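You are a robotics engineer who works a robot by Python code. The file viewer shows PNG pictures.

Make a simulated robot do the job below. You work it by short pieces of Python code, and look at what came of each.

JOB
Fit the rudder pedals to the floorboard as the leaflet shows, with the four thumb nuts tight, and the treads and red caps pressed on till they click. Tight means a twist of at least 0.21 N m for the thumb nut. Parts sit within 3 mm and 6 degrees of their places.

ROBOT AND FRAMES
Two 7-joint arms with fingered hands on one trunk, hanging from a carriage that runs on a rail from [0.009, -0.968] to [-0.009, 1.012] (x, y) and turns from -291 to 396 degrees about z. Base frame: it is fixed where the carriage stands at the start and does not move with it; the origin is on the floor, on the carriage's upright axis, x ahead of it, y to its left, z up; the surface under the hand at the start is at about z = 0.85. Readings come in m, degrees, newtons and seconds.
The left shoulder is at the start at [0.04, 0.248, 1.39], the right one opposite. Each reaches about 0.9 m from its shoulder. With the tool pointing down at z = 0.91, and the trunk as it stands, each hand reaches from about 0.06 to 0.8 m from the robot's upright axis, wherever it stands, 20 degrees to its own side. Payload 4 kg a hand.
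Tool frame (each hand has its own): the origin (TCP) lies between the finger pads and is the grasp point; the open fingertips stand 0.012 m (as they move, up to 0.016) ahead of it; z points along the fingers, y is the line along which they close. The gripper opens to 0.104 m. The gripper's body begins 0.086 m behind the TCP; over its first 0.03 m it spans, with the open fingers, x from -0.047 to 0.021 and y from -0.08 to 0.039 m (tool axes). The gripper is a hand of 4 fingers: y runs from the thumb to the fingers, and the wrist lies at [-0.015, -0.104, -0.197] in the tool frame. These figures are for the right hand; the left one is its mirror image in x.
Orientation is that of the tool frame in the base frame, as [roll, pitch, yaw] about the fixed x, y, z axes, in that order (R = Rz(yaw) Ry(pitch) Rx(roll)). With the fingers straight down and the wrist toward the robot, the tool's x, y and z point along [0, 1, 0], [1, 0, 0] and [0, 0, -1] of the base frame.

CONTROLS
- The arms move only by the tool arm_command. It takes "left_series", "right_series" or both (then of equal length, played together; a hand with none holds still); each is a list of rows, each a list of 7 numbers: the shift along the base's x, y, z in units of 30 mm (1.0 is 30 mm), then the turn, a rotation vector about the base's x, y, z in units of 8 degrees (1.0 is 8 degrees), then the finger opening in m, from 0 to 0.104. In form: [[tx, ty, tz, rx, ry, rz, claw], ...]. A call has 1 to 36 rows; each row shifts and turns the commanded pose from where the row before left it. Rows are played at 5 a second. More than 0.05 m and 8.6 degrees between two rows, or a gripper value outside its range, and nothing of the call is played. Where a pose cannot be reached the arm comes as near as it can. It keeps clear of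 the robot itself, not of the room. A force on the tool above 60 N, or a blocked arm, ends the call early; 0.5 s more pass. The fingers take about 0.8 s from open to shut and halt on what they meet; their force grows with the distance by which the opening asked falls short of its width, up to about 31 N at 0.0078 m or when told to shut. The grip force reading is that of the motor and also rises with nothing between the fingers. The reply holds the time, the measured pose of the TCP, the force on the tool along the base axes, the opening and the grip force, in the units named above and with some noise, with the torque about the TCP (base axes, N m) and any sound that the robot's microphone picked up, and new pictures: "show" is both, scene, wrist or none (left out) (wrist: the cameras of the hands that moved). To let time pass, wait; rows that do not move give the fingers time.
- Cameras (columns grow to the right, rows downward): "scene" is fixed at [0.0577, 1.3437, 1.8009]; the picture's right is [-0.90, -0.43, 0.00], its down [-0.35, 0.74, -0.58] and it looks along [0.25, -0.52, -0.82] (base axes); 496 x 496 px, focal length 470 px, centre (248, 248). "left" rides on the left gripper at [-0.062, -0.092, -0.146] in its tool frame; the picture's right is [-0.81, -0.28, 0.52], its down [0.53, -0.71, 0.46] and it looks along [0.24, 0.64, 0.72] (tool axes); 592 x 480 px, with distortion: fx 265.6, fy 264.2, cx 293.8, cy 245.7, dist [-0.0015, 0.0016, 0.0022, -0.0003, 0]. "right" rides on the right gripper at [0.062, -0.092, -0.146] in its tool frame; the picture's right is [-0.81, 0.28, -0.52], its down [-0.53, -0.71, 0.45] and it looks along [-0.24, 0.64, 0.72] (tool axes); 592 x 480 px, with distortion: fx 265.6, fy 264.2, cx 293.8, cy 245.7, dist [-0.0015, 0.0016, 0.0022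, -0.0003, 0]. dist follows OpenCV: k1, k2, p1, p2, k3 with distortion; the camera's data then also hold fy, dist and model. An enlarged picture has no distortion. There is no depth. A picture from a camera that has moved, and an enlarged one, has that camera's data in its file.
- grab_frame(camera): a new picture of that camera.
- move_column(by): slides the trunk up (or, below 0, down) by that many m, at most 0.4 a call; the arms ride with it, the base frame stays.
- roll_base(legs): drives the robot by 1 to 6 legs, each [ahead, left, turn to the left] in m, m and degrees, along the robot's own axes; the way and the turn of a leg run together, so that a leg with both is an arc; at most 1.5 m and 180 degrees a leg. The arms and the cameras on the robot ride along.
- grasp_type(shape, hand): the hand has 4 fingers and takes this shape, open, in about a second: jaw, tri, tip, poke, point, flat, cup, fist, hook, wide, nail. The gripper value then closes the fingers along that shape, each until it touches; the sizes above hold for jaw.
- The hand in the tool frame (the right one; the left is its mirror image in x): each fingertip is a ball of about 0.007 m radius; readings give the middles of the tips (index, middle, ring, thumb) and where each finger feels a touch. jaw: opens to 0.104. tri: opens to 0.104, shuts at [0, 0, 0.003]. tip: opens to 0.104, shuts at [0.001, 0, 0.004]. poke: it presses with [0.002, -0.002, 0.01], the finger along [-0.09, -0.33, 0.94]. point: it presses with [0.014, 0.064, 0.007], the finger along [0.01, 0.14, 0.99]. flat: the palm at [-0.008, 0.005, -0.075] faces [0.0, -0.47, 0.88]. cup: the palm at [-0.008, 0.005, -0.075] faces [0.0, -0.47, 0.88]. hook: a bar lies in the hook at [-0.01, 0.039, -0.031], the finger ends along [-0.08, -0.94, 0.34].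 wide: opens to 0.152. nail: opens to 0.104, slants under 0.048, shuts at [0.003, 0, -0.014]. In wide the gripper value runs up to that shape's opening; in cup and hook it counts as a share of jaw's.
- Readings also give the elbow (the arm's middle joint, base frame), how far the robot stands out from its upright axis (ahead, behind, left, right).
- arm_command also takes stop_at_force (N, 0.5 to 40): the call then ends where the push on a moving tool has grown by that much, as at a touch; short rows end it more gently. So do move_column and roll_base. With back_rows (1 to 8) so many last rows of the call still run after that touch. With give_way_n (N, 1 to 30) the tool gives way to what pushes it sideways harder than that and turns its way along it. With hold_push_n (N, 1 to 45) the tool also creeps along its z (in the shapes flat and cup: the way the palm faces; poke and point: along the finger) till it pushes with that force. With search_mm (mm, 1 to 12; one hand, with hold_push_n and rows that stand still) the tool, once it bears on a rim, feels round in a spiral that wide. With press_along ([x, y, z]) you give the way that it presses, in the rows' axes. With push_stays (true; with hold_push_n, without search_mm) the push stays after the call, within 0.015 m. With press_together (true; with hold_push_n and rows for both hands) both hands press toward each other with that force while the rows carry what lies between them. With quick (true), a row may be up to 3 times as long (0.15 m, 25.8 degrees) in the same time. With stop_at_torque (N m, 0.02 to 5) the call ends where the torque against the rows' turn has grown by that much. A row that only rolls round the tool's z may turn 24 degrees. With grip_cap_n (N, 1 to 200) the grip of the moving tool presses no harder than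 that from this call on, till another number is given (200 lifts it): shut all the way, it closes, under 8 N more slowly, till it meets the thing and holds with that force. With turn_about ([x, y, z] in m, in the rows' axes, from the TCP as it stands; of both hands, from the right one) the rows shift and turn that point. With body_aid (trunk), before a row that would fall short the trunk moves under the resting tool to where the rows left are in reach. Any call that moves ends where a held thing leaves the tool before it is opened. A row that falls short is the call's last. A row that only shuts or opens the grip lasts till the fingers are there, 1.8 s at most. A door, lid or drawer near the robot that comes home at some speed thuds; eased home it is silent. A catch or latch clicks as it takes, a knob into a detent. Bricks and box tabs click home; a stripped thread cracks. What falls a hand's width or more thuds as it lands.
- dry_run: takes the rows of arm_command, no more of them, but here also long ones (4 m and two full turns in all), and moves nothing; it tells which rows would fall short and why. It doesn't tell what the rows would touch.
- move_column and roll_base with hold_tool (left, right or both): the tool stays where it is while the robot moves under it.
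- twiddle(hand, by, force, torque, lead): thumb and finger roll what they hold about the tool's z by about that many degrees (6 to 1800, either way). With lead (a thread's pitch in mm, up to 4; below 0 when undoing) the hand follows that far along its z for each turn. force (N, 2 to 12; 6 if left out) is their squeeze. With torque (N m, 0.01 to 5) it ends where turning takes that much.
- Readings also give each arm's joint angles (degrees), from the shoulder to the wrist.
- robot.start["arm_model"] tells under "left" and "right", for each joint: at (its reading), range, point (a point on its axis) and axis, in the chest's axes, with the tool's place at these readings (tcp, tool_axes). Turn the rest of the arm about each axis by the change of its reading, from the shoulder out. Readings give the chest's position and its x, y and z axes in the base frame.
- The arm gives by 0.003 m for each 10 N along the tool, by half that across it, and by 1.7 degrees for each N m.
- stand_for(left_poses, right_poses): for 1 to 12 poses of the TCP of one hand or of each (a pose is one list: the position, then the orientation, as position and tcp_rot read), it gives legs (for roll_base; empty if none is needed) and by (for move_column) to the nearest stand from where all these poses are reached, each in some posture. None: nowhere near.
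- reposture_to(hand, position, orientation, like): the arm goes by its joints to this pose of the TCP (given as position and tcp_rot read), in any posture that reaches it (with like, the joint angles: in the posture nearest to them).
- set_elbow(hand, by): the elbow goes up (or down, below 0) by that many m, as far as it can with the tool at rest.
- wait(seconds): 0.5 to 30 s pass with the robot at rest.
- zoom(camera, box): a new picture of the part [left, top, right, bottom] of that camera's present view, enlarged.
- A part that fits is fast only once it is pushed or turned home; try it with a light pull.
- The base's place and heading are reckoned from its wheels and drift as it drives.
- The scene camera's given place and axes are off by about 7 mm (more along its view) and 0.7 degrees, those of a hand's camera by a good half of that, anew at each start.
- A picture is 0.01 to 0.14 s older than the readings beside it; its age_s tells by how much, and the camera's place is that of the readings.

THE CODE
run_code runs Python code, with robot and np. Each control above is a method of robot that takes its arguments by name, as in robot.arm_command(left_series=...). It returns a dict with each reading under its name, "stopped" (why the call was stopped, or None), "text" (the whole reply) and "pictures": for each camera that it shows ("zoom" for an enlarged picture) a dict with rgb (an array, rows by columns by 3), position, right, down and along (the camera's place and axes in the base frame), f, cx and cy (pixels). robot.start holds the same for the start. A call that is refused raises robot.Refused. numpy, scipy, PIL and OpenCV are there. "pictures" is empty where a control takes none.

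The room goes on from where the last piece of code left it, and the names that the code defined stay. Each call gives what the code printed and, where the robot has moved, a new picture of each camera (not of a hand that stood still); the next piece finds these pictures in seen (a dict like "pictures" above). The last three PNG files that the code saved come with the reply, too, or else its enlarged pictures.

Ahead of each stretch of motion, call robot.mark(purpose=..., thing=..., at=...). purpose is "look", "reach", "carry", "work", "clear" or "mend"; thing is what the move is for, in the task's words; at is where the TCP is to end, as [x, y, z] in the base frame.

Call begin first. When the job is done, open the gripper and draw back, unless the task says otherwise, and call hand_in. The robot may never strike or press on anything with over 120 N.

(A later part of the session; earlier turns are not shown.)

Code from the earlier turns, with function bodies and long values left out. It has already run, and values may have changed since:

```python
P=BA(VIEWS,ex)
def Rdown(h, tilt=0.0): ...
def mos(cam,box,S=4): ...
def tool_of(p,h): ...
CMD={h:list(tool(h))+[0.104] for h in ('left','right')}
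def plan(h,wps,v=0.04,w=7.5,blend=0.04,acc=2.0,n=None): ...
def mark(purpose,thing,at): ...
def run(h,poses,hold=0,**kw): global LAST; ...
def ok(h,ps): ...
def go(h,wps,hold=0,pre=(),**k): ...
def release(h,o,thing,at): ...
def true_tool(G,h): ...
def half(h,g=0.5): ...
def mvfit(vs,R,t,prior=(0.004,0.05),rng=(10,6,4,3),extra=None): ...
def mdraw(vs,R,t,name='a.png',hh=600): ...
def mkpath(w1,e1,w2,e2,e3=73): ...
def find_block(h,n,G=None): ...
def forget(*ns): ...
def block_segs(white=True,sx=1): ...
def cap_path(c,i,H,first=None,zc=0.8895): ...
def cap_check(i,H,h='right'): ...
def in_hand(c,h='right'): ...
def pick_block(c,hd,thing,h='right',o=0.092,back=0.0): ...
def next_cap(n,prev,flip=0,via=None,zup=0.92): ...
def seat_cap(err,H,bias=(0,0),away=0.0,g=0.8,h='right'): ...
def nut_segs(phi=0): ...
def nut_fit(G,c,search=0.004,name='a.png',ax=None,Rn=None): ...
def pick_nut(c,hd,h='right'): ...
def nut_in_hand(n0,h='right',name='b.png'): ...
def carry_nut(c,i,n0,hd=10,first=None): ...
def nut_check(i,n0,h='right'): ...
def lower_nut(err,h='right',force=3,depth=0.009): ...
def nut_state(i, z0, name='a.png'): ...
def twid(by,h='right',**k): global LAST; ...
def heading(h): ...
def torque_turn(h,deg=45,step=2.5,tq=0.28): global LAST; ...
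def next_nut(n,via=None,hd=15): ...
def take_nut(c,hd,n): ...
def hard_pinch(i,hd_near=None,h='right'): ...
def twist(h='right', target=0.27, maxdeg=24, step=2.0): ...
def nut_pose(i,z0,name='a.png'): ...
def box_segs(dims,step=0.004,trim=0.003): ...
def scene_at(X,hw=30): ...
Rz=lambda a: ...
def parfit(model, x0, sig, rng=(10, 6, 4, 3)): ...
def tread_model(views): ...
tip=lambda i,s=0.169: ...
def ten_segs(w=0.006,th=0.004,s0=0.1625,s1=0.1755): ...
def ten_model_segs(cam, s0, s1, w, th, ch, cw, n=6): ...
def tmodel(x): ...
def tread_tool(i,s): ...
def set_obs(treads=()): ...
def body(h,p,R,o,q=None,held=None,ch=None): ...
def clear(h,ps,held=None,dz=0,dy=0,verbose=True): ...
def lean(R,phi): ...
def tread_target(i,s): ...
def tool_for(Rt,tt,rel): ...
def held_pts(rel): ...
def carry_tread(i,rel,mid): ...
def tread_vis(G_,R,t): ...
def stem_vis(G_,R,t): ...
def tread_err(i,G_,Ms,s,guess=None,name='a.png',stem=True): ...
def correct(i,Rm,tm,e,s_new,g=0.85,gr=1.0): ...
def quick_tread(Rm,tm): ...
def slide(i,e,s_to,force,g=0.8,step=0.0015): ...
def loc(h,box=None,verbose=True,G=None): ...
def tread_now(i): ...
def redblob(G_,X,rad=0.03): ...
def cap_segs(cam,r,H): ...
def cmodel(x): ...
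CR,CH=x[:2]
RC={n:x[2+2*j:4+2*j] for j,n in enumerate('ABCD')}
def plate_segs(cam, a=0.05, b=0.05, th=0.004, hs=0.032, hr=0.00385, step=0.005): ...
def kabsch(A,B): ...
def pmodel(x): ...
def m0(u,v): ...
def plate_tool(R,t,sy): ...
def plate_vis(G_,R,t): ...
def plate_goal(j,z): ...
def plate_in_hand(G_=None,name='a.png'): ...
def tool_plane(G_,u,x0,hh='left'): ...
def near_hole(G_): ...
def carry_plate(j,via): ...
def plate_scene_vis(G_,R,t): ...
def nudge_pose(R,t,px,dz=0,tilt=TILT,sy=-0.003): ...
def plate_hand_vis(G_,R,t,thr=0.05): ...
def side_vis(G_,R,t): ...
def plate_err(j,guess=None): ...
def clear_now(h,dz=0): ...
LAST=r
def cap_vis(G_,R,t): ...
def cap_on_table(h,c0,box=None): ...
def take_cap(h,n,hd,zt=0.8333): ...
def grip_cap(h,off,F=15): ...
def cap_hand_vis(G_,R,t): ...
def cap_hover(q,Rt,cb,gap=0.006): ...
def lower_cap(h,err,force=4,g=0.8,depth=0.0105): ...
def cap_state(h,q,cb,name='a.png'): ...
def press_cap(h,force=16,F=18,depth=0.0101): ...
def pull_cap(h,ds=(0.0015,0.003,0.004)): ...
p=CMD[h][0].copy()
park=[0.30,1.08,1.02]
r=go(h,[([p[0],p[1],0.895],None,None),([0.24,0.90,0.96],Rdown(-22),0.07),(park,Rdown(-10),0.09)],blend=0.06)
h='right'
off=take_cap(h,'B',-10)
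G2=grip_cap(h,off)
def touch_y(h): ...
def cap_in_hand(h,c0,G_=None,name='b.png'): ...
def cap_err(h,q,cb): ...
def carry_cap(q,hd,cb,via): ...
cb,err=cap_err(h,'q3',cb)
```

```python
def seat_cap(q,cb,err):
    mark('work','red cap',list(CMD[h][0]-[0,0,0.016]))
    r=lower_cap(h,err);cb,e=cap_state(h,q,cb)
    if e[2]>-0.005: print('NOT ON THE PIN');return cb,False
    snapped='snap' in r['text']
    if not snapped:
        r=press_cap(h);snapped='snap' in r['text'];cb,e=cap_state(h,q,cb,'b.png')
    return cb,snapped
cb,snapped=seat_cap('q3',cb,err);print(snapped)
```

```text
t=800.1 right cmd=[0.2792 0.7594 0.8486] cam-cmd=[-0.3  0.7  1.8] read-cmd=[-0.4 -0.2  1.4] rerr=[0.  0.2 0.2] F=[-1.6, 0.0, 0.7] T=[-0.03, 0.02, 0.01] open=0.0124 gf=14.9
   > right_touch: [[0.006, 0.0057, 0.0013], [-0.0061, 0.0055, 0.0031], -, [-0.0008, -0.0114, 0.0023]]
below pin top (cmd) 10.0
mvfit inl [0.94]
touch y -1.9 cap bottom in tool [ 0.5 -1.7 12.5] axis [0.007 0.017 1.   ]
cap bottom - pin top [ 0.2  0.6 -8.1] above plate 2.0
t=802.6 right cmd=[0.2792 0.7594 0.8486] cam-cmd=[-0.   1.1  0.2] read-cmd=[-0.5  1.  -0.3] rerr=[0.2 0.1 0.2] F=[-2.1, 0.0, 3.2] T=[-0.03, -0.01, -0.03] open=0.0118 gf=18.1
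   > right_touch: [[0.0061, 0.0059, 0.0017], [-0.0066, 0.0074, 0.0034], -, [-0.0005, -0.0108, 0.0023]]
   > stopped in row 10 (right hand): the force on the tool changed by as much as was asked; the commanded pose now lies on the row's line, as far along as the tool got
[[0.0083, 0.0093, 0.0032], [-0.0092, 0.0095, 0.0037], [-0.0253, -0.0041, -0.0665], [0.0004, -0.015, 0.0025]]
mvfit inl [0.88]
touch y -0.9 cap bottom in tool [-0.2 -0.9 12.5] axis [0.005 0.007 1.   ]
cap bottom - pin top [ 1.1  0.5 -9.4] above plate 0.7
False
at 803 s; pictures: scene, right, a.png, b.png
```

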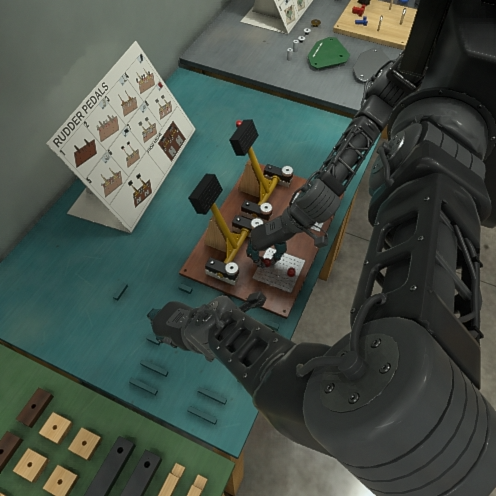

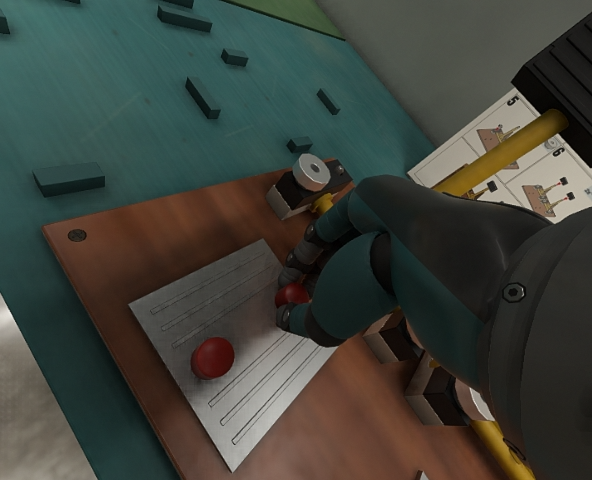

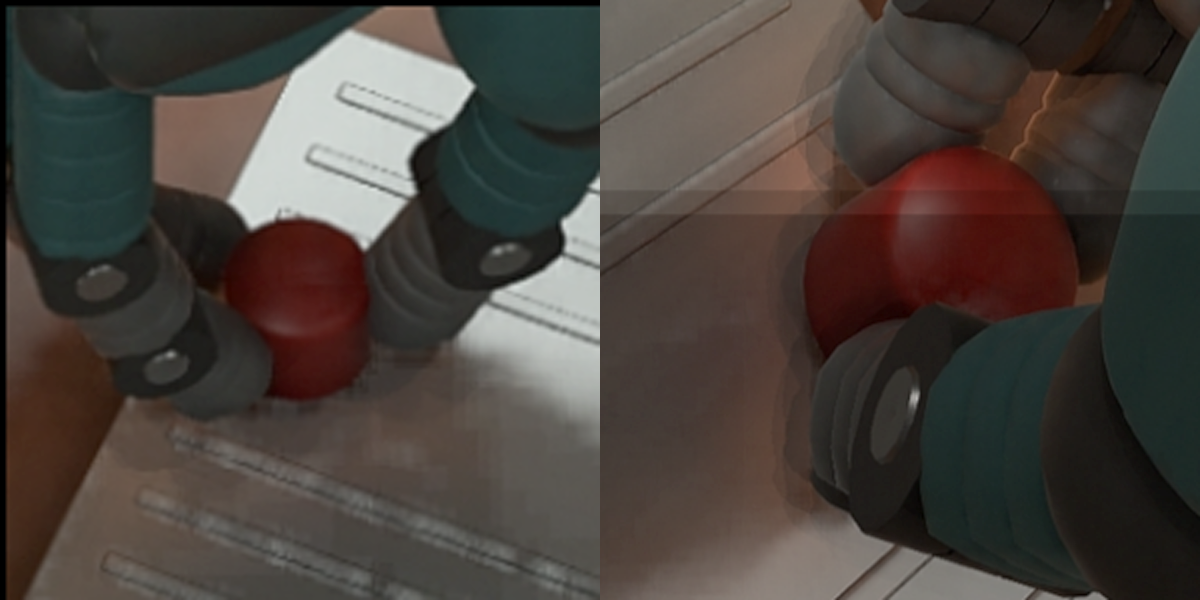

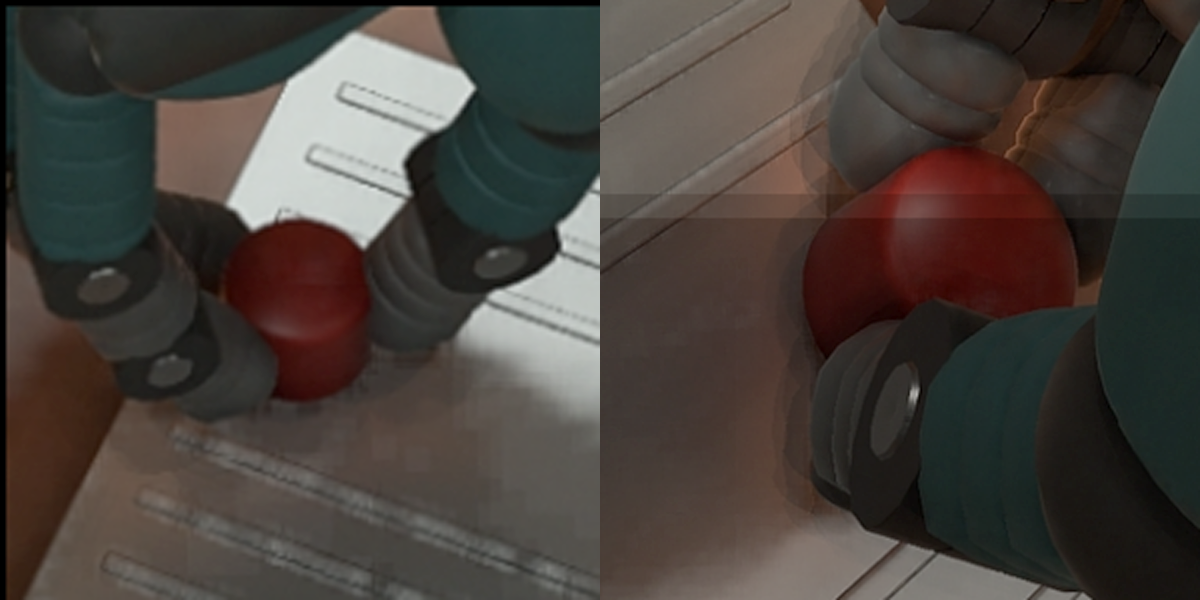

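```python
r=press_cap(h,force=21,F=22,depth=0.0141);cb,e=cap_state(h,'q3',cb)
```

```text
t=805.5 right cmd=[0.2792 0.7594 0.8463] cam-cmd=[-1.7 -0.1 -0. ] read-cmd=[-0.7 -0.2  1.5] rerr=[-0.2  0.2  0.4] F=[-1.9, -0.7, 1.5] T=[0.02, -0.05, 0.03] open=0.0106 gf=22.0
   > right_touch: [[0.0063, 0.0072, 0.0036], [-0.0069, 0.007, 0.0055], -, [0.0, -0.0108, 0.002]]
   > heard: snap
   > stopped in row 12 (right hand): the force on the tool changed by as much as was asked; the commanded pose now lies on the row's line, as far along as the tool got
[[0.009, 0.0093, 0.0028], [-0.0103, 0.01, 0.0027], [-0.0253, -0.0041, -0.0665], [-0.0007, -0.0148, 0.002]]
mvfit inl [0.91]
touch y -0.6 cap bottom in tool [ 0.2 -0.4 12. ] axis [-0.005  0.017  1.   ]
cap bottom - pin top [  0.5   0.3 -10. ] above plate 0.1
at 805 s; pictures: scene, a.png
```

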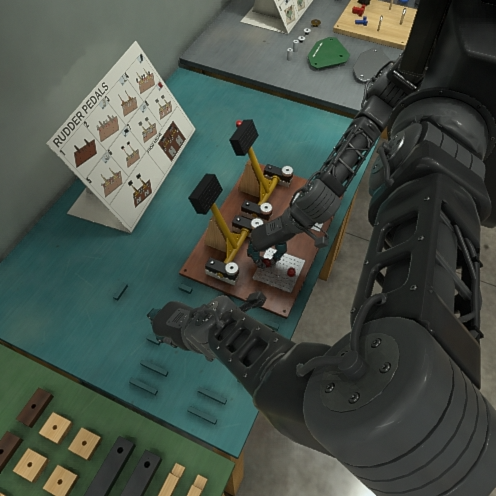

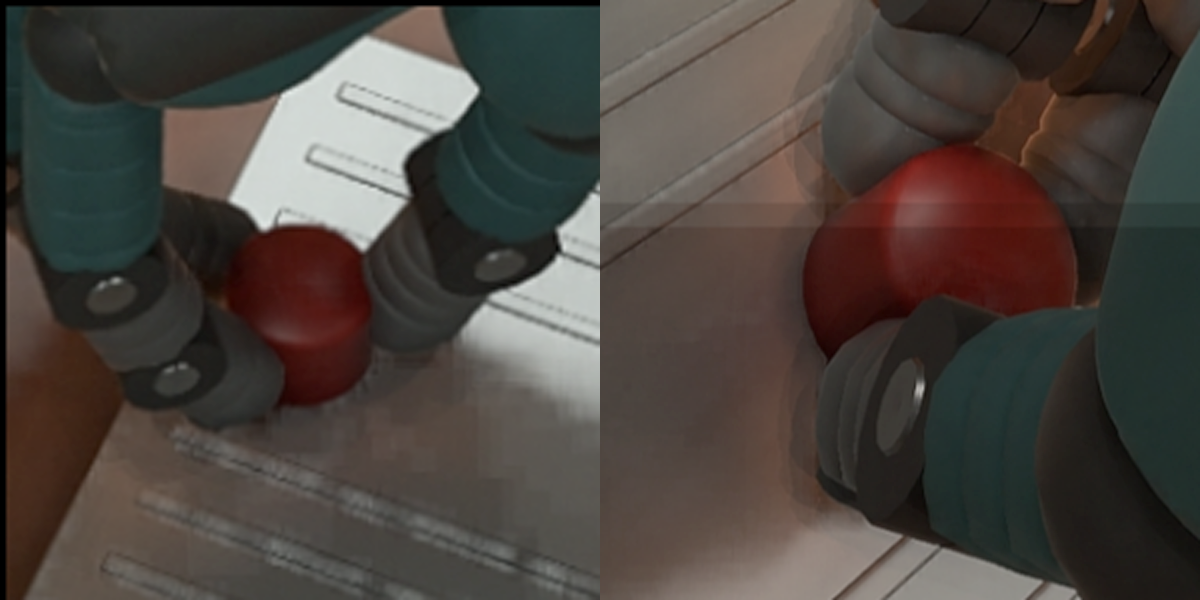

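```python
r=pull_cap(h,(0.002,0.0035,0.0045));cb,e=cap_state(h,'q3',cb)
```

```text
t=806.7 right cmd=[0.2792 0.7594 0.8508] cam-cmd=[-0.9 -1.   0.8] read-cmd=[-1.7 -1.5  1.2] rerr=[-0.   0.5  0.4] F=[-1.9, -0.6, 0.9] T=[-0.03, 0.02, 0.04] open=0.0106 gf=22.5
   > right_mean force: [-2.51, -0.35, 0.39]
   > right_touch: [[0.0062, 0.0071, 0.0034], [-0.0051, 0.0073, 0.0034], -, [-0.0014, -0.0095, 0.0015]]
   > heard: pop
mvfit inl [0.94]
touch y -0.2 cap bottom in tool [ 0.4 -0.2 11.8] axis [-0.001  0.008  1.   ]
cap bottom - pin top [ 1.   0.3 -5.3] above plate 4.8
at 807 s; pictures: scene, right, a.png
```

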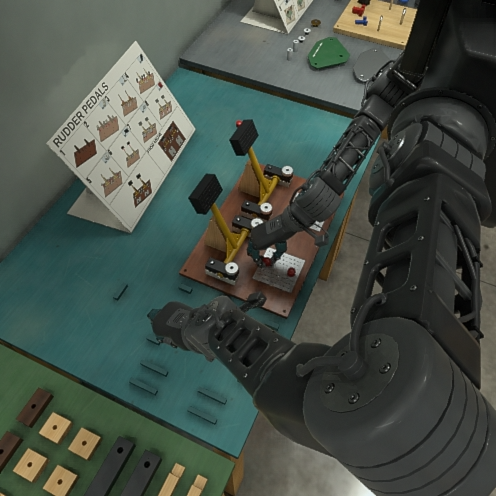

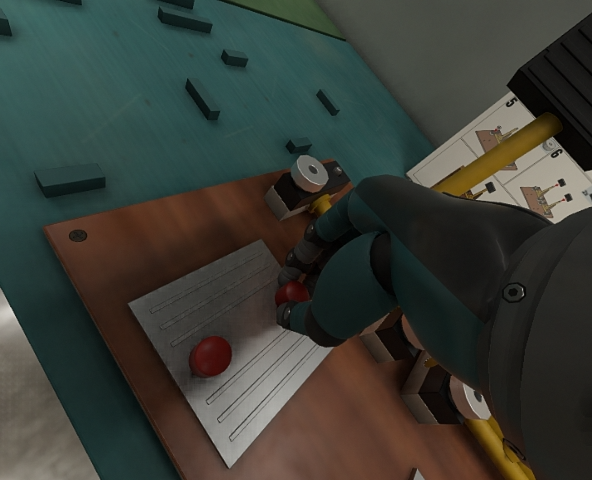

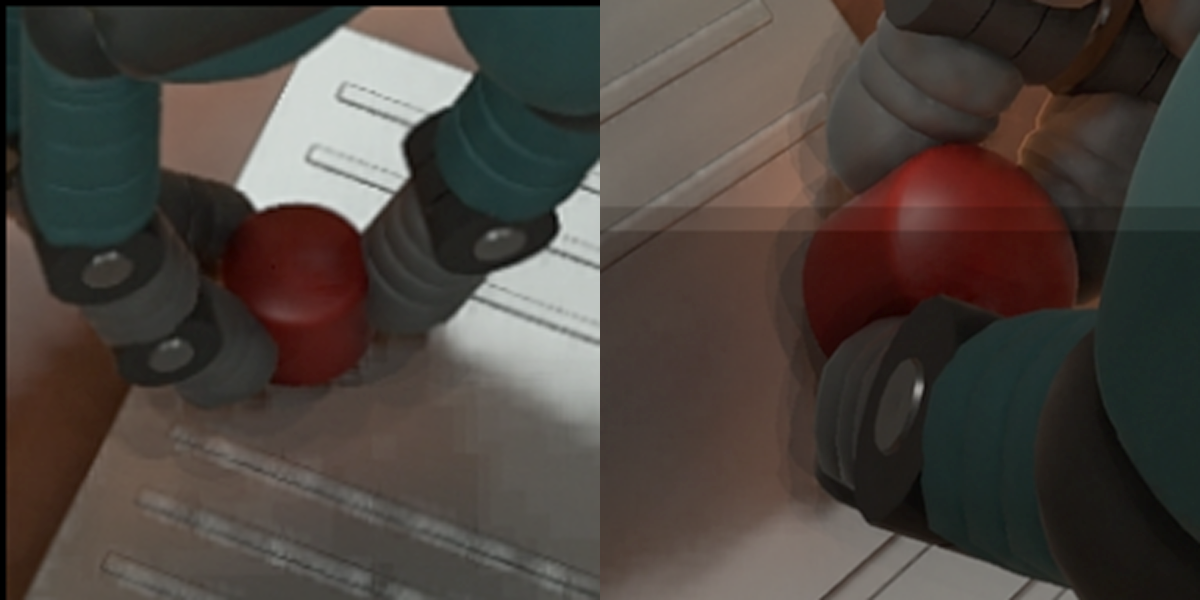

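```python
p,R,o=CMD[h];mark('mend','red cap',list(p+[0,0,0.012]));p=p+[-0.0008,0,-0.0004]
r=run(h,[(p,R,0.03)]*2)
r=run(h,[(p,R,0.0)]*2,grip_cap_n=15)
if r[h+'_gripper_force']<10: r=run(h,[(p,R,0.0)]*2,grip_cap_n=15)
cb,e=cap_state(h,'q3',np.array([0.0003,-0.001,0.0148]),'b.png')
if 0.0132<cb[2]<0.0165:
    r=run(h,[(p+[0,0,d],R,0.0) for d in np.linspace(0.003,0.003-e[2],4)],hold=1)
    cb,err=cap_err(h,'q3',cb)
```

```text
t=808.0 right cmd=[0.2784 0.7594 0.8504] cam-cmd=[-1.3  0.3  0.8] read-cmd=[-0.4  0.1  1.6] rerr=[-0.2  0.2  0.4] F=[0.2, -0.6, 1.1] T=[-0.04, -0.03, 0.02] open=0.0331 gf=0.0
t=809.7 right cmd=[0.2784 0.7594 0.8504] cam-cmd=[-1.6  0.   0.6] read-cmd=[-0.6 -0.1  1.4] rerr=[-0.2  0.2  0.4] F=[-0.4, 0.1, -0.8] T=[-0.01, -0.02, 0.0] open=0.0093 gf=15.2
   > right_mean force: [-0.2, -0.21, 0.16]
   > right_touch: [[0.0067, 0.0074, 0.0027], [-0.0048, 0.0068, 0.0042], -, [0.0002, -0.0103, 0.0018]]
mvfit inl [0.88]
touch y -0.6 cap bottom in tool [ 0.9 -0.3 12.9] axis [-0.02   0.013  1.   ]
cap bottom - pin top [ 0.7  0.5 -7.2] above plate 2.8
at 810 s; pictures: scene, b.png
```

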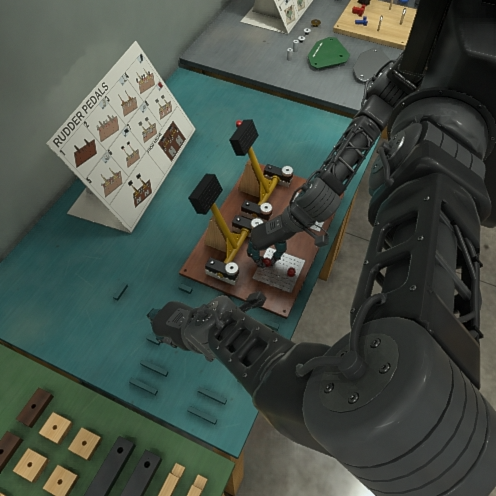

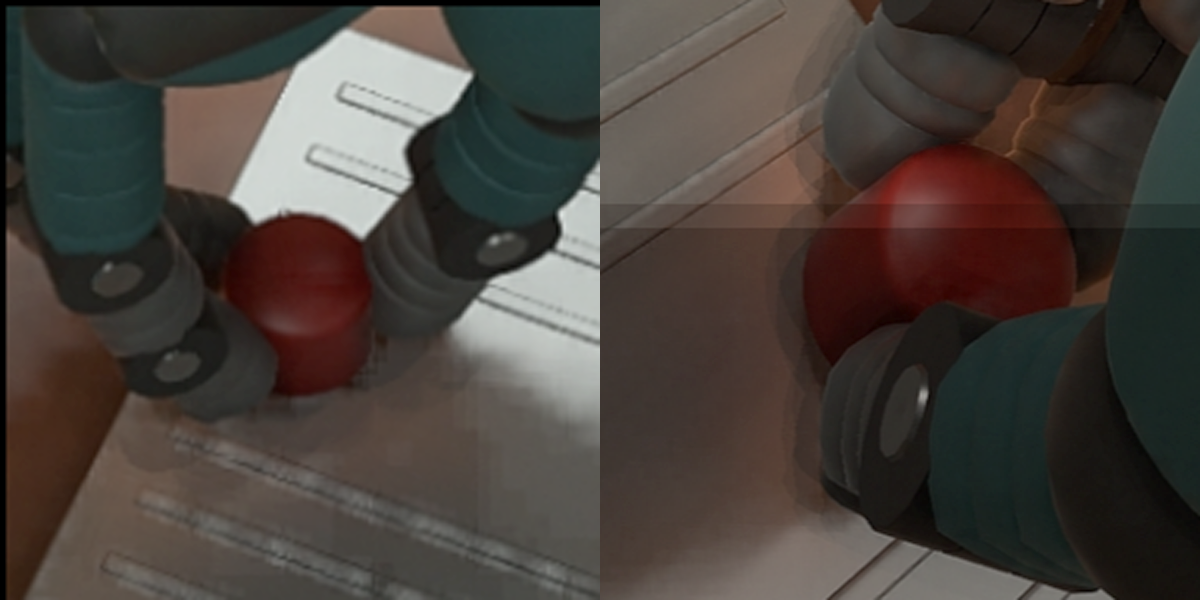

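```python
p,R,o=CMD[h];r=run(h,[(p+[0,0,d],R,0.0) for d in np.linspace(0.003,0.003-e[2],4)],hold=1)
cb,err=cap_err(h,'q3',cb)
```

```text
t=810.8 right cmd=[0.2784 0.7594 0.8606] cam-cmd=[-0.5 -0.8 -0.9] read-cmd=[-0.5 -0.1  0.5] rerr=[-0.1  0.2  0.3] F=[0.1, -0.4, 0.8] T=[0.02, 0.01, -0.01] open=0.0092 gf=15.2
   > right_touch: [[0.007, 0.0071, 0.003], [-0.0052, 0.0071, 0.0039], -, [-0.0001, -0.0101, 0.0019]]
locate [ 0.6  0.5  0.   0.8  0.2 -1.1] {'c3': (0.2, 0.0), 'T4': (0.2, 0.0)}
mvfit inl [0.94]
touch y -0.4 cap bottom in tool [ 1.1 -0.4 12.6] axis [-0.033 -0.     0.999]
err hand [0.5 0.7 2.4]
mvfit inl [0.88, 0.75]
err both [0.5 0.8 2.3] [-0.005  0.019  1.   ]
at 811 s; pictures: scene, right, a.png
```

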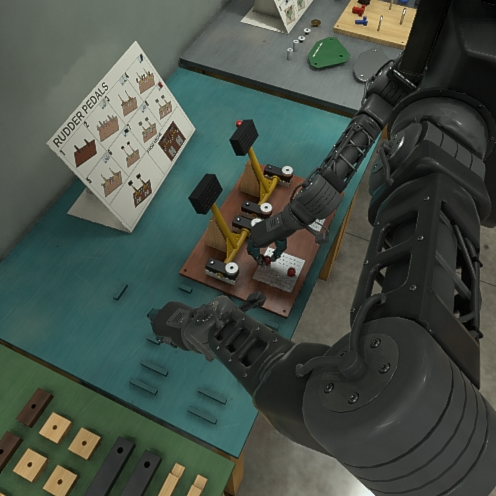

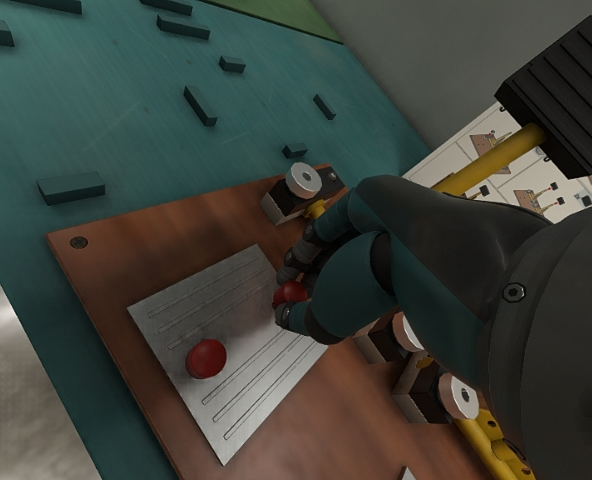

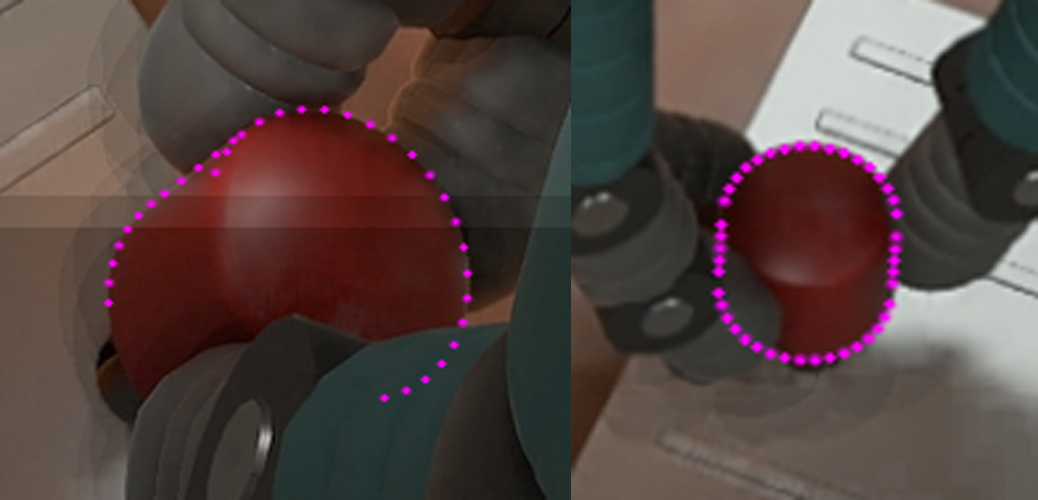

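```python
mark('work','red cap',list(CMD[h][0]-[0,0,0.013]))
r=lower_cap(h,err,g=0.6);cb,e=cap_state(h,'q3',cb,'b.png')
if e[2]<-0.005:
    r=press_cap(h,force=22,F=22,depth=0.0151);cb,e=cap_state(h,'q3',cb)
```

```text
t=813.1 right cmd=[0.2781 0.759  0.8479] cam-cmd=[ 1.3 -1.4  0.8] read-cmd=[0.2 0.8 1.5] rerr=[-0.2  0.2  0.3] F=[0.1, -0.8, 0.8] T=[-0.05, -0.03, 0.01] open=0.0099 gf=14.8
   > right_touch: [[0.0068, 0.007, 0.0032], [-0.0058, 0.0072, 0.0032], -, [0.0014, -0.0095, 0.0012]]
below pin top (cmd) 10.4
mvfit inl [0.94]
touch y -0.0 cap bottom in tool [ 1.4  0.  12.7] axis [-0.018  0.008  1.   ]
cap bottom - pin top [ 0.6  0.7 -8.9] above plate 1.2
t=816.2 right cmd=[0.2781 0.759  0.8479] cam-cmd=[1.  0.2 0.2] read-cmd=[-0.3  0.6 -1.2] rerr=[0.3 0.1 0.4] F=[-0.7, 0.4, 0.7] T=[-0.02, -0.06, 0.03] open=0.0084 gf=22.5
   > right_touch: [[0.0065, 0.0065, 0.0038], [-0.006, 0.0059, 0.005], -, [0.0007, -0.011, 0.0021]]
   > heard: snap
   > stopped in row 13 (right hand): the force on the tool changed by as much as was asked; the commanded pose now lies on the row's line, as far along as the tool got
[[0.0094, 0.0089, 0.0042], [-0.0081, 0.0086, 0.002], [-0.0255, -0.005, -0.0661], [0.0004, -0.0146, 0.0026]]
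mvfit inl [0.88]
touch y -1.3 cap bottom in tool [ 0.7 -1.2 11.7] axis [-0.015  0.002  1.   ]
cap bottom - pin top [-0.2  0.3 -9.1] above plate 0.9
at 816 s; pictures: scene, right, b.png, a.png
```

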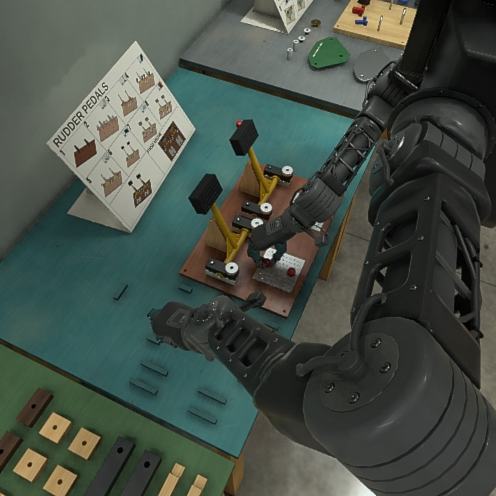

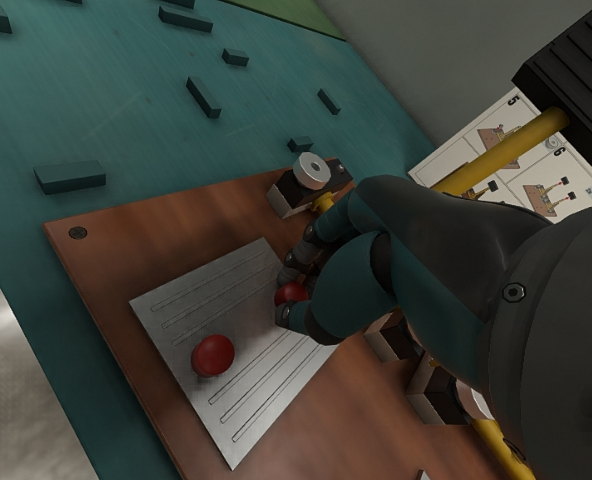

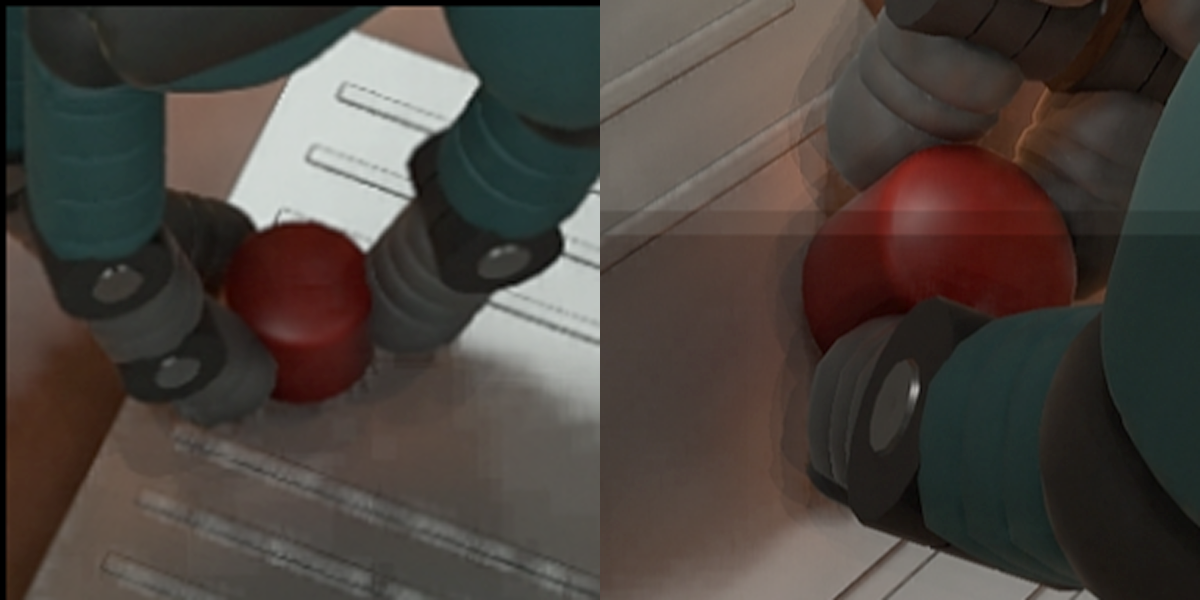

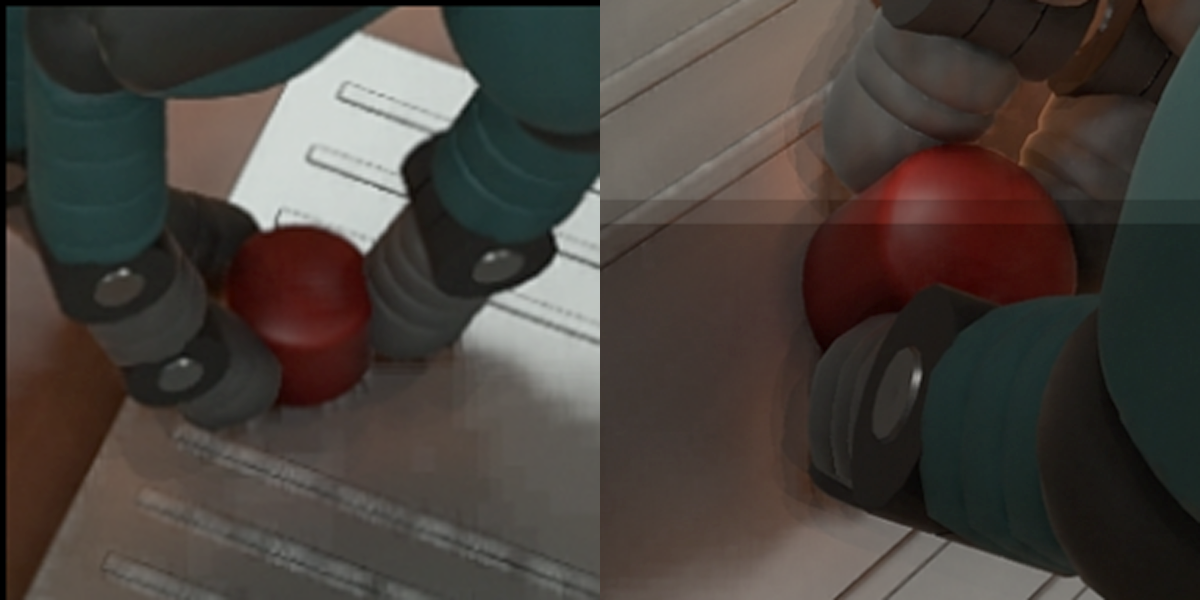

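```python
def pull_cap(h,F=4):
    p,R,o=CMD[h];r=run(h,[(p+[0,0,d],R,o) for d in np.arange(0.0005,0.0046,0.0005)],stop_at_force=F);return r
r=pull_cap(h);cb,e=cap_state(h,'q3',cb)
```

```text
t=818.1 right cmd=[0.2781 0.759  0.8479] cam-cmd=[-0.2  0.6 -0.4] read-cmd=[-0.5  0.5 -1. ] rerr=[ 0.  -0.1  0.4] F=[0.3, 0.1, -2.2] T=[0.04, -0.07, 0.0] open=0.0083 gf=21.9
   > right_touch: [[0.0064, 0.0067, 0.0042], [-0.0057, 0.0063, 0.0054], -, [-0.0001, -0.0112, 0.0017]]
   > stopped in row 7 (right hand): the force on the tool changed by as much as was asked; the commanded pose now lies on the row's line, as far along as the tool got
mvfit inl [0.88]
touch y -1.3 cap bottom in tool [ 1.  -1.2 11.4] axis [-0.009  0.005  1.   ]
cap bottom - pin top [-0.4  0.3 -8.9] above plate 1.2
at 818 s; pictures: scene, a.png
```

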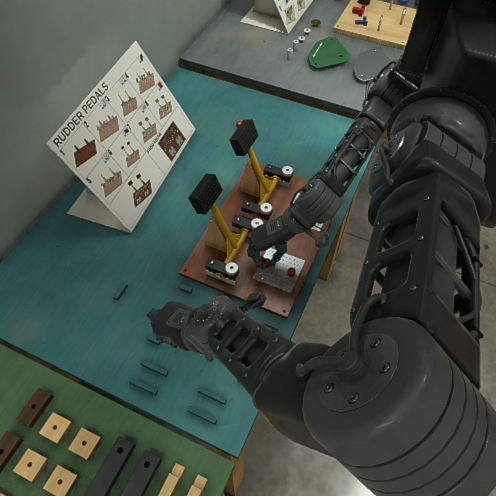

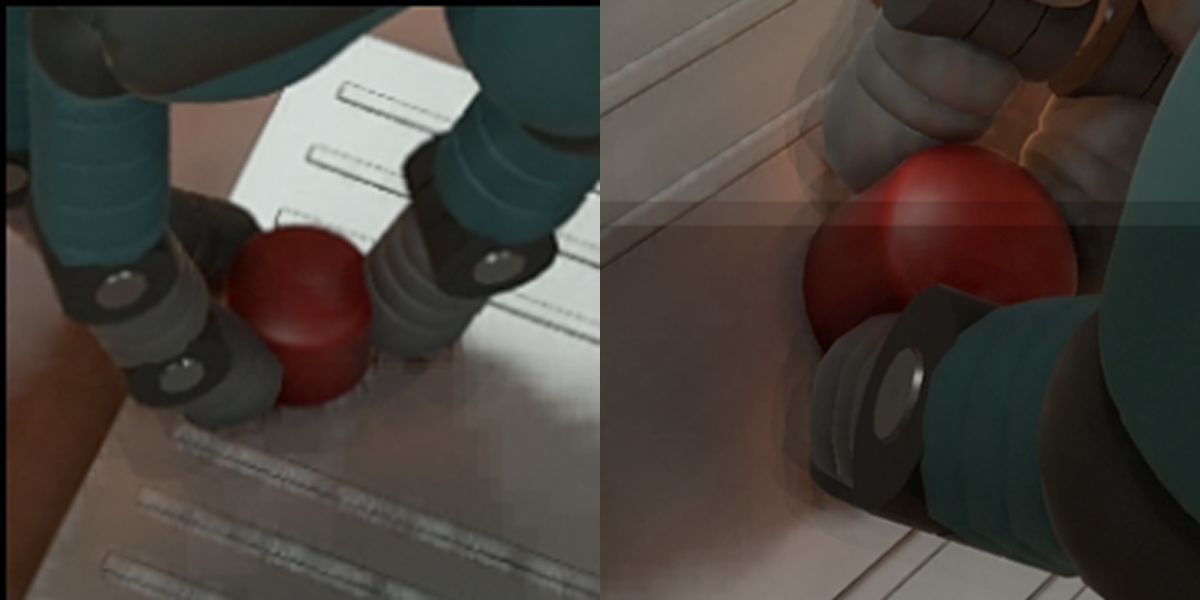

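```python
def next_cap(n,hd,via):
    p=CMD[h][0].copy();release(h,0.042,'red cap',[p[0],p[1],0.895]);half(h,0.8);c_=np.r_[RC[n],0.834];mark('reach','red cap',list(c_))
    wp=[([p[0],p[1],0.89],None,None)]+via+[(c_+[0,0,0.062],Rdown(hd),0.05),(c_+[0,0,0.032],None,None)]
    ps=plan(h,wp,blend=0.05);d=clear(h,ps[1:]);assert d>0.01 and ok(h,ps)
    r=run(h,ps,hold=1);print(r[h+'_joint angles'])
def grip_cap(h,off,F=15,zb=0.0148):
    p,R,o=CMD[h];ps=[]
    if abs(off[0])>0.0018 or abs(off[2]-zb)>0.0013: p=p+R@[off[0]*.8,0,(off[2]-zb)*.8];ps=[(p,R,o)]
    r=run(h,ps+[(p,R,0.0)]*2,grip_cap_n=F)
    if r[h+'_gripper_force']<F*0.6: r=run(h,[(p,R,0.0)]*2,grip_cap_n=F)
    print(r[h+'_fingertips']);return mos(h,[250,250,340,340])
forget('q3')
next_cap('A',0,[([0.258,0.68,0.90],Rdown(25),None),([0.262,0.48,0.90],Rdown(10),None),([0.35,0.385,0.905],Rdown(3),None)])
off=take_cap(h,'A',0,zt=0.834);G2=grip_cap(h,off);cb,ax=cap_in_hand(h,np.array([0,0,0.014]),G2,'a.png')
```

```text
t=819.5 right cmd=[0.2781 0.759  0.8479] cam-cmd=[-0.4  0.5 -0.2] read-cmd=[-0.6  0.5 -0.9] rerr=[-0.1 -0.   0.5] F=[-0.7, 0.4, 0.7] T=[0.03, 0.0, 0.01] open=0.0439 gf=0.1
   > right_mean force: [0.18, -0.12, 0.17]
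19 rows; joint margin 13 [('finger', 'nuts', 15, 8), ('finger', 'stem2', 47, 0), ('knuck', 'stem2', 56, 0), ('knuck', 'nuts', 57, 1), ('thumb', 'nuts', 62, 9), ('knuck', 'post2', 63, 0)] [ 22.  45. -44.  80.  29. -40.  34.]
t=824.0 right cmd=[0.5663 0.3191 0.866 ] cam-cmd=[ 1.5 -2.8  1.5] read-cmd=[ 1.6 -1.4  1.5] rerr=[0.1 0.3 0.1] F=[0.0, 0.8, 0.0] T=[-0.02, -0.01, 0.0] open=0.0491 gf=0.1
[37.8, 52.3, -69.3, 80.3, 31.8, -34.4, 50.1]
inl [0.97]
cap [0.5673 0.3194 0.0002] [1.  0.3]
t=825.0 right cmd=[0.5664 0.3213 0.8331] cam-cmd=[ 1.6 -0.3  0.7] read-cmd=[ 0.4 -2.5  1. ] rerr=[0.1 0.3 0. ] F=[-0.5, -0.3, -0.4] T=[0.0, 0.0, 0.01] open=0.0419 gf=0.0
inl [0.78]
cap [0.5675 0.321  0.0002] [1.2 1.9]
cap bottom in tool [-0.  -0.4 14.6] [[0.0087, 0.0277, 0.0034], [-0.0082, 0.0284, 0.0043], [-0.0247, -0.0063, -0.055], [-0.0008, -0.0278, 0.003]]
t=827.1 right cmd=[0.5664 0.3213 0.8331] cam-cmd=[ 1.7 -0.3  1.1] read-cmd=[ 0.5 -2.4  1.5] rerr=[0.1 0.3 0. ] F=[-0.3, -0.2, 0.4] T=[-0.02, 0.02, 0.0] open=0.0123 gf=10.8
   > right_mean force: [0.05, -0.11, 0.0]
   > right_touch: [[0.0073, 0.0061, 0.0036], [-0.006, 0.0054, 0.0022], -, [0.0017, -0.0113, 0.0024]]
[[0.009, 0.0109, 0.0039], [-0.0092, 0.0102, 0.0041], [-0.025, -0.0073, -0.0581], [0.0016, -0.0161, 0.0025]]
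mvfit inl [0.91]
touch y -1.4 cap bottom in tool [ 1.  -1.4 13.2] axis [-0.037 -0.001  0.999]
at 827 s; pictures: scene, right, a.png
```

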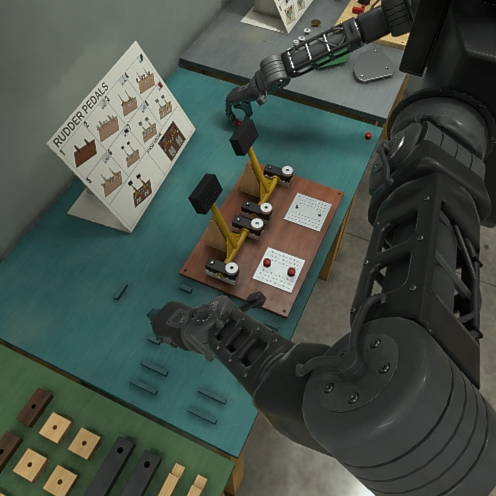

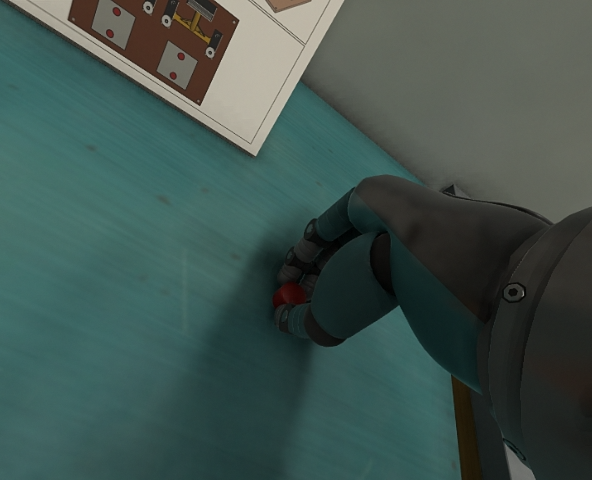

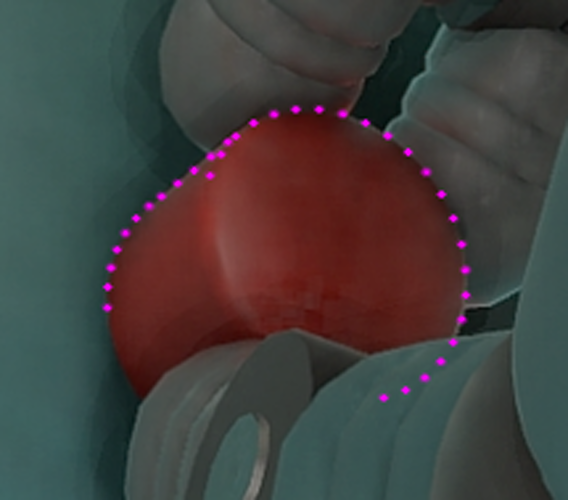

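```python
ph=carry_cap('q1',10,cb,lambda Rt:[([0.35,0.39,0.905],Rdown(4),None),([0.272,0.475,0.90],Rt,None)])
cb,err=cap_err(h,'q1',cb)
```

```text
16 rows; joint margin 14 [('finger', 'nuts', 27, 10), ('thumb', 'nuts', 42, 10), ('knuck', 'nuts', 44, 15), ('knuck', 'stem1', 47, 15), ('finger', 'stem1', 58, 15), ('knuck', 'post1', 59, 15)] [ -5.  42. -60. 121. -18. -62.  66.]
t=830.7 right cmd=[0.2803 0.5583 0.864 ] cam-cmd=[-1.6  0.6  0.5] read-cmd=[-2.6  1.6 -0.6] rerr=[-0.  -0.2 -0.2] F=[-0.6, -1.1, -0.2] T=[0.0, -0.03, -0.03] open=0.0122 gf=15.1
   > right_touch: [[0.0055, 0.0071, 0.003], [-0.0068, 0.0057, 0.0022], -, [0.0009, -0.0099, 0.0017]]
[10.6, 46.4, -77.0, 121.2, -16.9, -66.5, 78.4]
locate [-1.  -0.  -0.4  0.3  0.4 -1.5] {'P3': (1.0, 0.73), 'T2': (0.5, 0.0), 'T3': (0.5, 0.0)}
mvfit inl [0.81]
touch y -0.6 cap bottom in tool [ 0.1 -0.8 13.3] axis [-0.034 -0.009  0.999]
err hand [-2.  -0.3  5.9]
mvfit inl [0.84, 0.82]
err both [-1.6 -0.4  5.3] [0.007 0.007 1.   ]
at 831 s; pictures: scene, right, a.png
```

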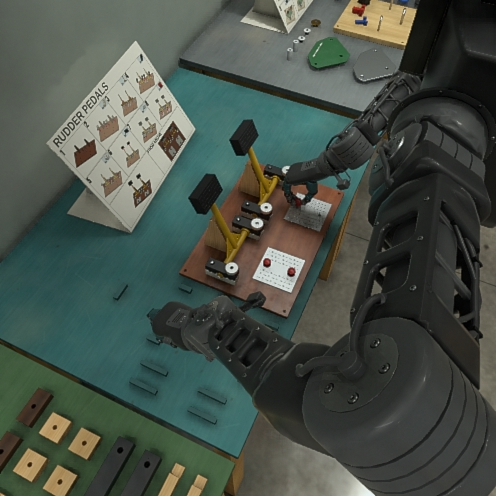

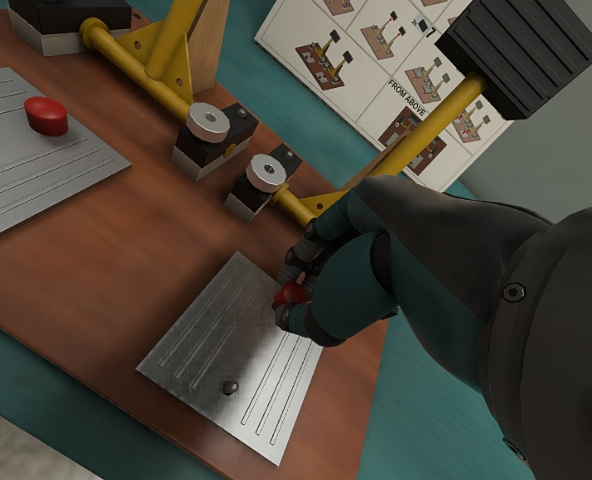

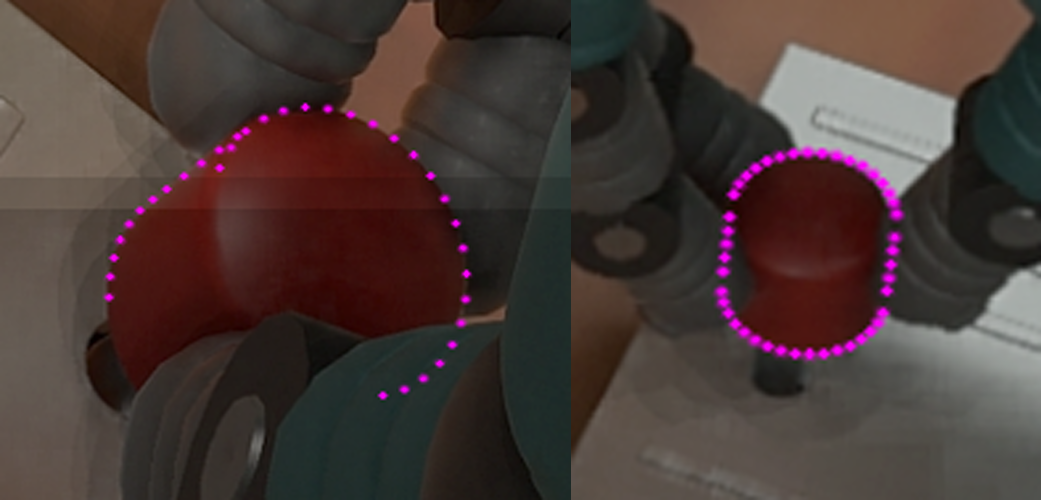

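```python
def seat_cap(q,cb,err):
    mark('work','red cap',list(CMD[h][0]-[0,0,0.016]))
    r=lower_cap(h,err);cb,e=cap_state(h,q,cb)
    if e[2]>-0.005: print('NOT ON THE PIN');return cb,False
    snapped='snap' in r['text']
    if not snapped:
        r=press_cap(h,force=22,F=22,depth=0.0151);snapped='snap' in r['text'];cb,e=cap_state(h,q,cb,'b.png')
    return cb,snapped
cb,snapped=seat_cap('q1',cb,err);print(snapped)
```

```text
t=832.9 right cmd=[0.2818 0.5585 0.8575] cam-cmd=[-0.5  0.3 -0. ] read-cmd=[-1.   0.8 -0.6] rerr=[ 0.1 -0.  -0.3] F=[-1.2, 0.4, -0.1] T=[0.01, 0.04, 0.0] open=0.0122 gf=15.5
   > right_touch: [[0.0057, 0.0071, 0.0027], [-0.0073, 0.0054, 0.0039], -, [0.0014, -0.0108, 0.0026]]
   > stopped in row 9 (right hand): the force on the tool changed by as much as was asked; the commanded pose now lies on the row's line, as far along as the tool got
below pin top (cmd) 0.9
mvfit inl [0.88]
touch y -1.0 cap bottom in tool [ 0.3 -1.  13. ] axis [-0.041  0.002  0.999]
cap bottom - pin top [ 1.   0.1 -2. ] above plate 8.1
NOT ON THE PIN
False
at 833 s; pictures: scene, right, a.png
```

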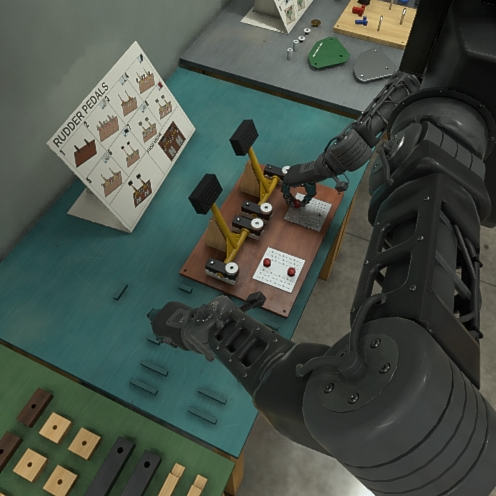

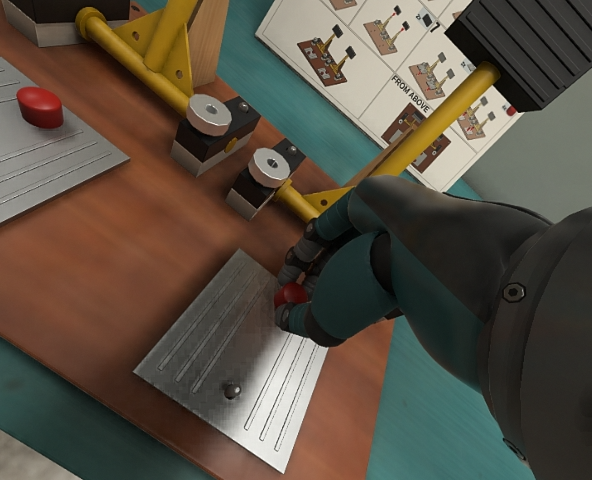

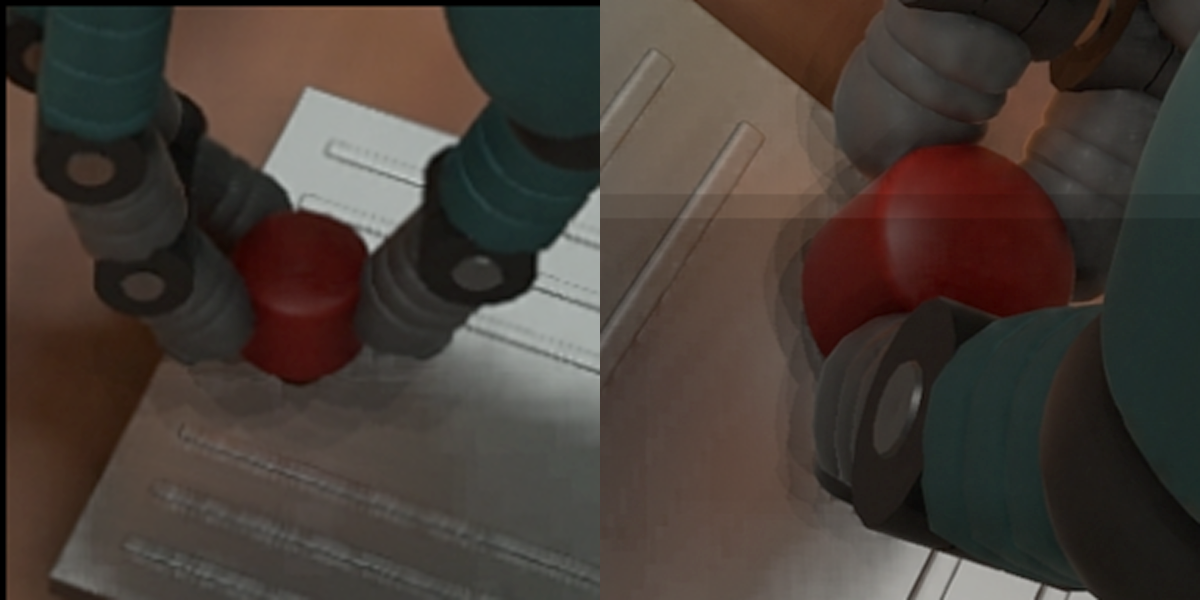

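```python
cb,snapped=seat_cap('q1',cb,np.array([0.001,0.0,-0.0015]));print(snapped)
```

```text
t=835.1 right cmd=[0.281  0.5585 0.8501] cam-cmd=[ 1.   0.9 -0. ] read-cmd=[-0.3  0.9 -1.9] rerr=[ 0.2 -0.1 -0.3] F=[-0.4, 0.1, 1.7] T=[0.0, -0.01, -0.01] open=0.0122 gf=15.0
   > right_touch: [[0.0056, 0.0063, 0.0029], [-0.0065, 0.0064, 0.0034], -, [0.0011, -0.0108, 0.0009]]
   > stopped in row 7 (right hand): the force on the tool changed by as much as was asked; the commanded pose now lies on the row's line, as far along as the tool got
below pin top (cmd) 8.8
mvfit inl [0.94]
touch y -1.2 cap bottom in tool [ 0.4 -1.1 12.4] axis [-0.025  0.005  1.   ]
cap bottom - pin top [ 0.6  0.  -7.9] above plate 2.2
t=838.0 right cmd=[0.281  0.5585 0.8474] cam-cmd=[-0.  -0.5 -0. ] read-cmd=[-1.9 -0.   1. ] rerr=[ 0.1 -0.2 -0.3] F=[-1.0, -1.1, 2.2] T=[0.02, -0.09, 0.01] open=0.0111 gf=22.3
   > right_touch: [[0.0063, 0.0062, 0.0025], [-0.0068, 0.0054, 0.0056], -, [0.0007, -0.011, 0.0016]]
   > heard: snap
   > stopped in row 12 (right hand): the force on the tool changed by as much as was asked; the commanded pose now lies on the row's line, as far along as the tool got
[[0.0086, 0.0097, 0.0031], [-0.009, 0.0076, 0.0031], [-0.025, -0.0042, -0.0666], [0.0003, -0.0154, 0.0017]]
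mvfit inl [0.91]
touch y -1.3 cap bottom in tool [ 1.1 -1.2 11.9] axis [-0.006  0.01   1.   ]
cap bottom - pin top [ 0.4  0.1 -9.7] above plate 0.4
True
at 838 s; pictures: scene, right, a.png, b.png
```

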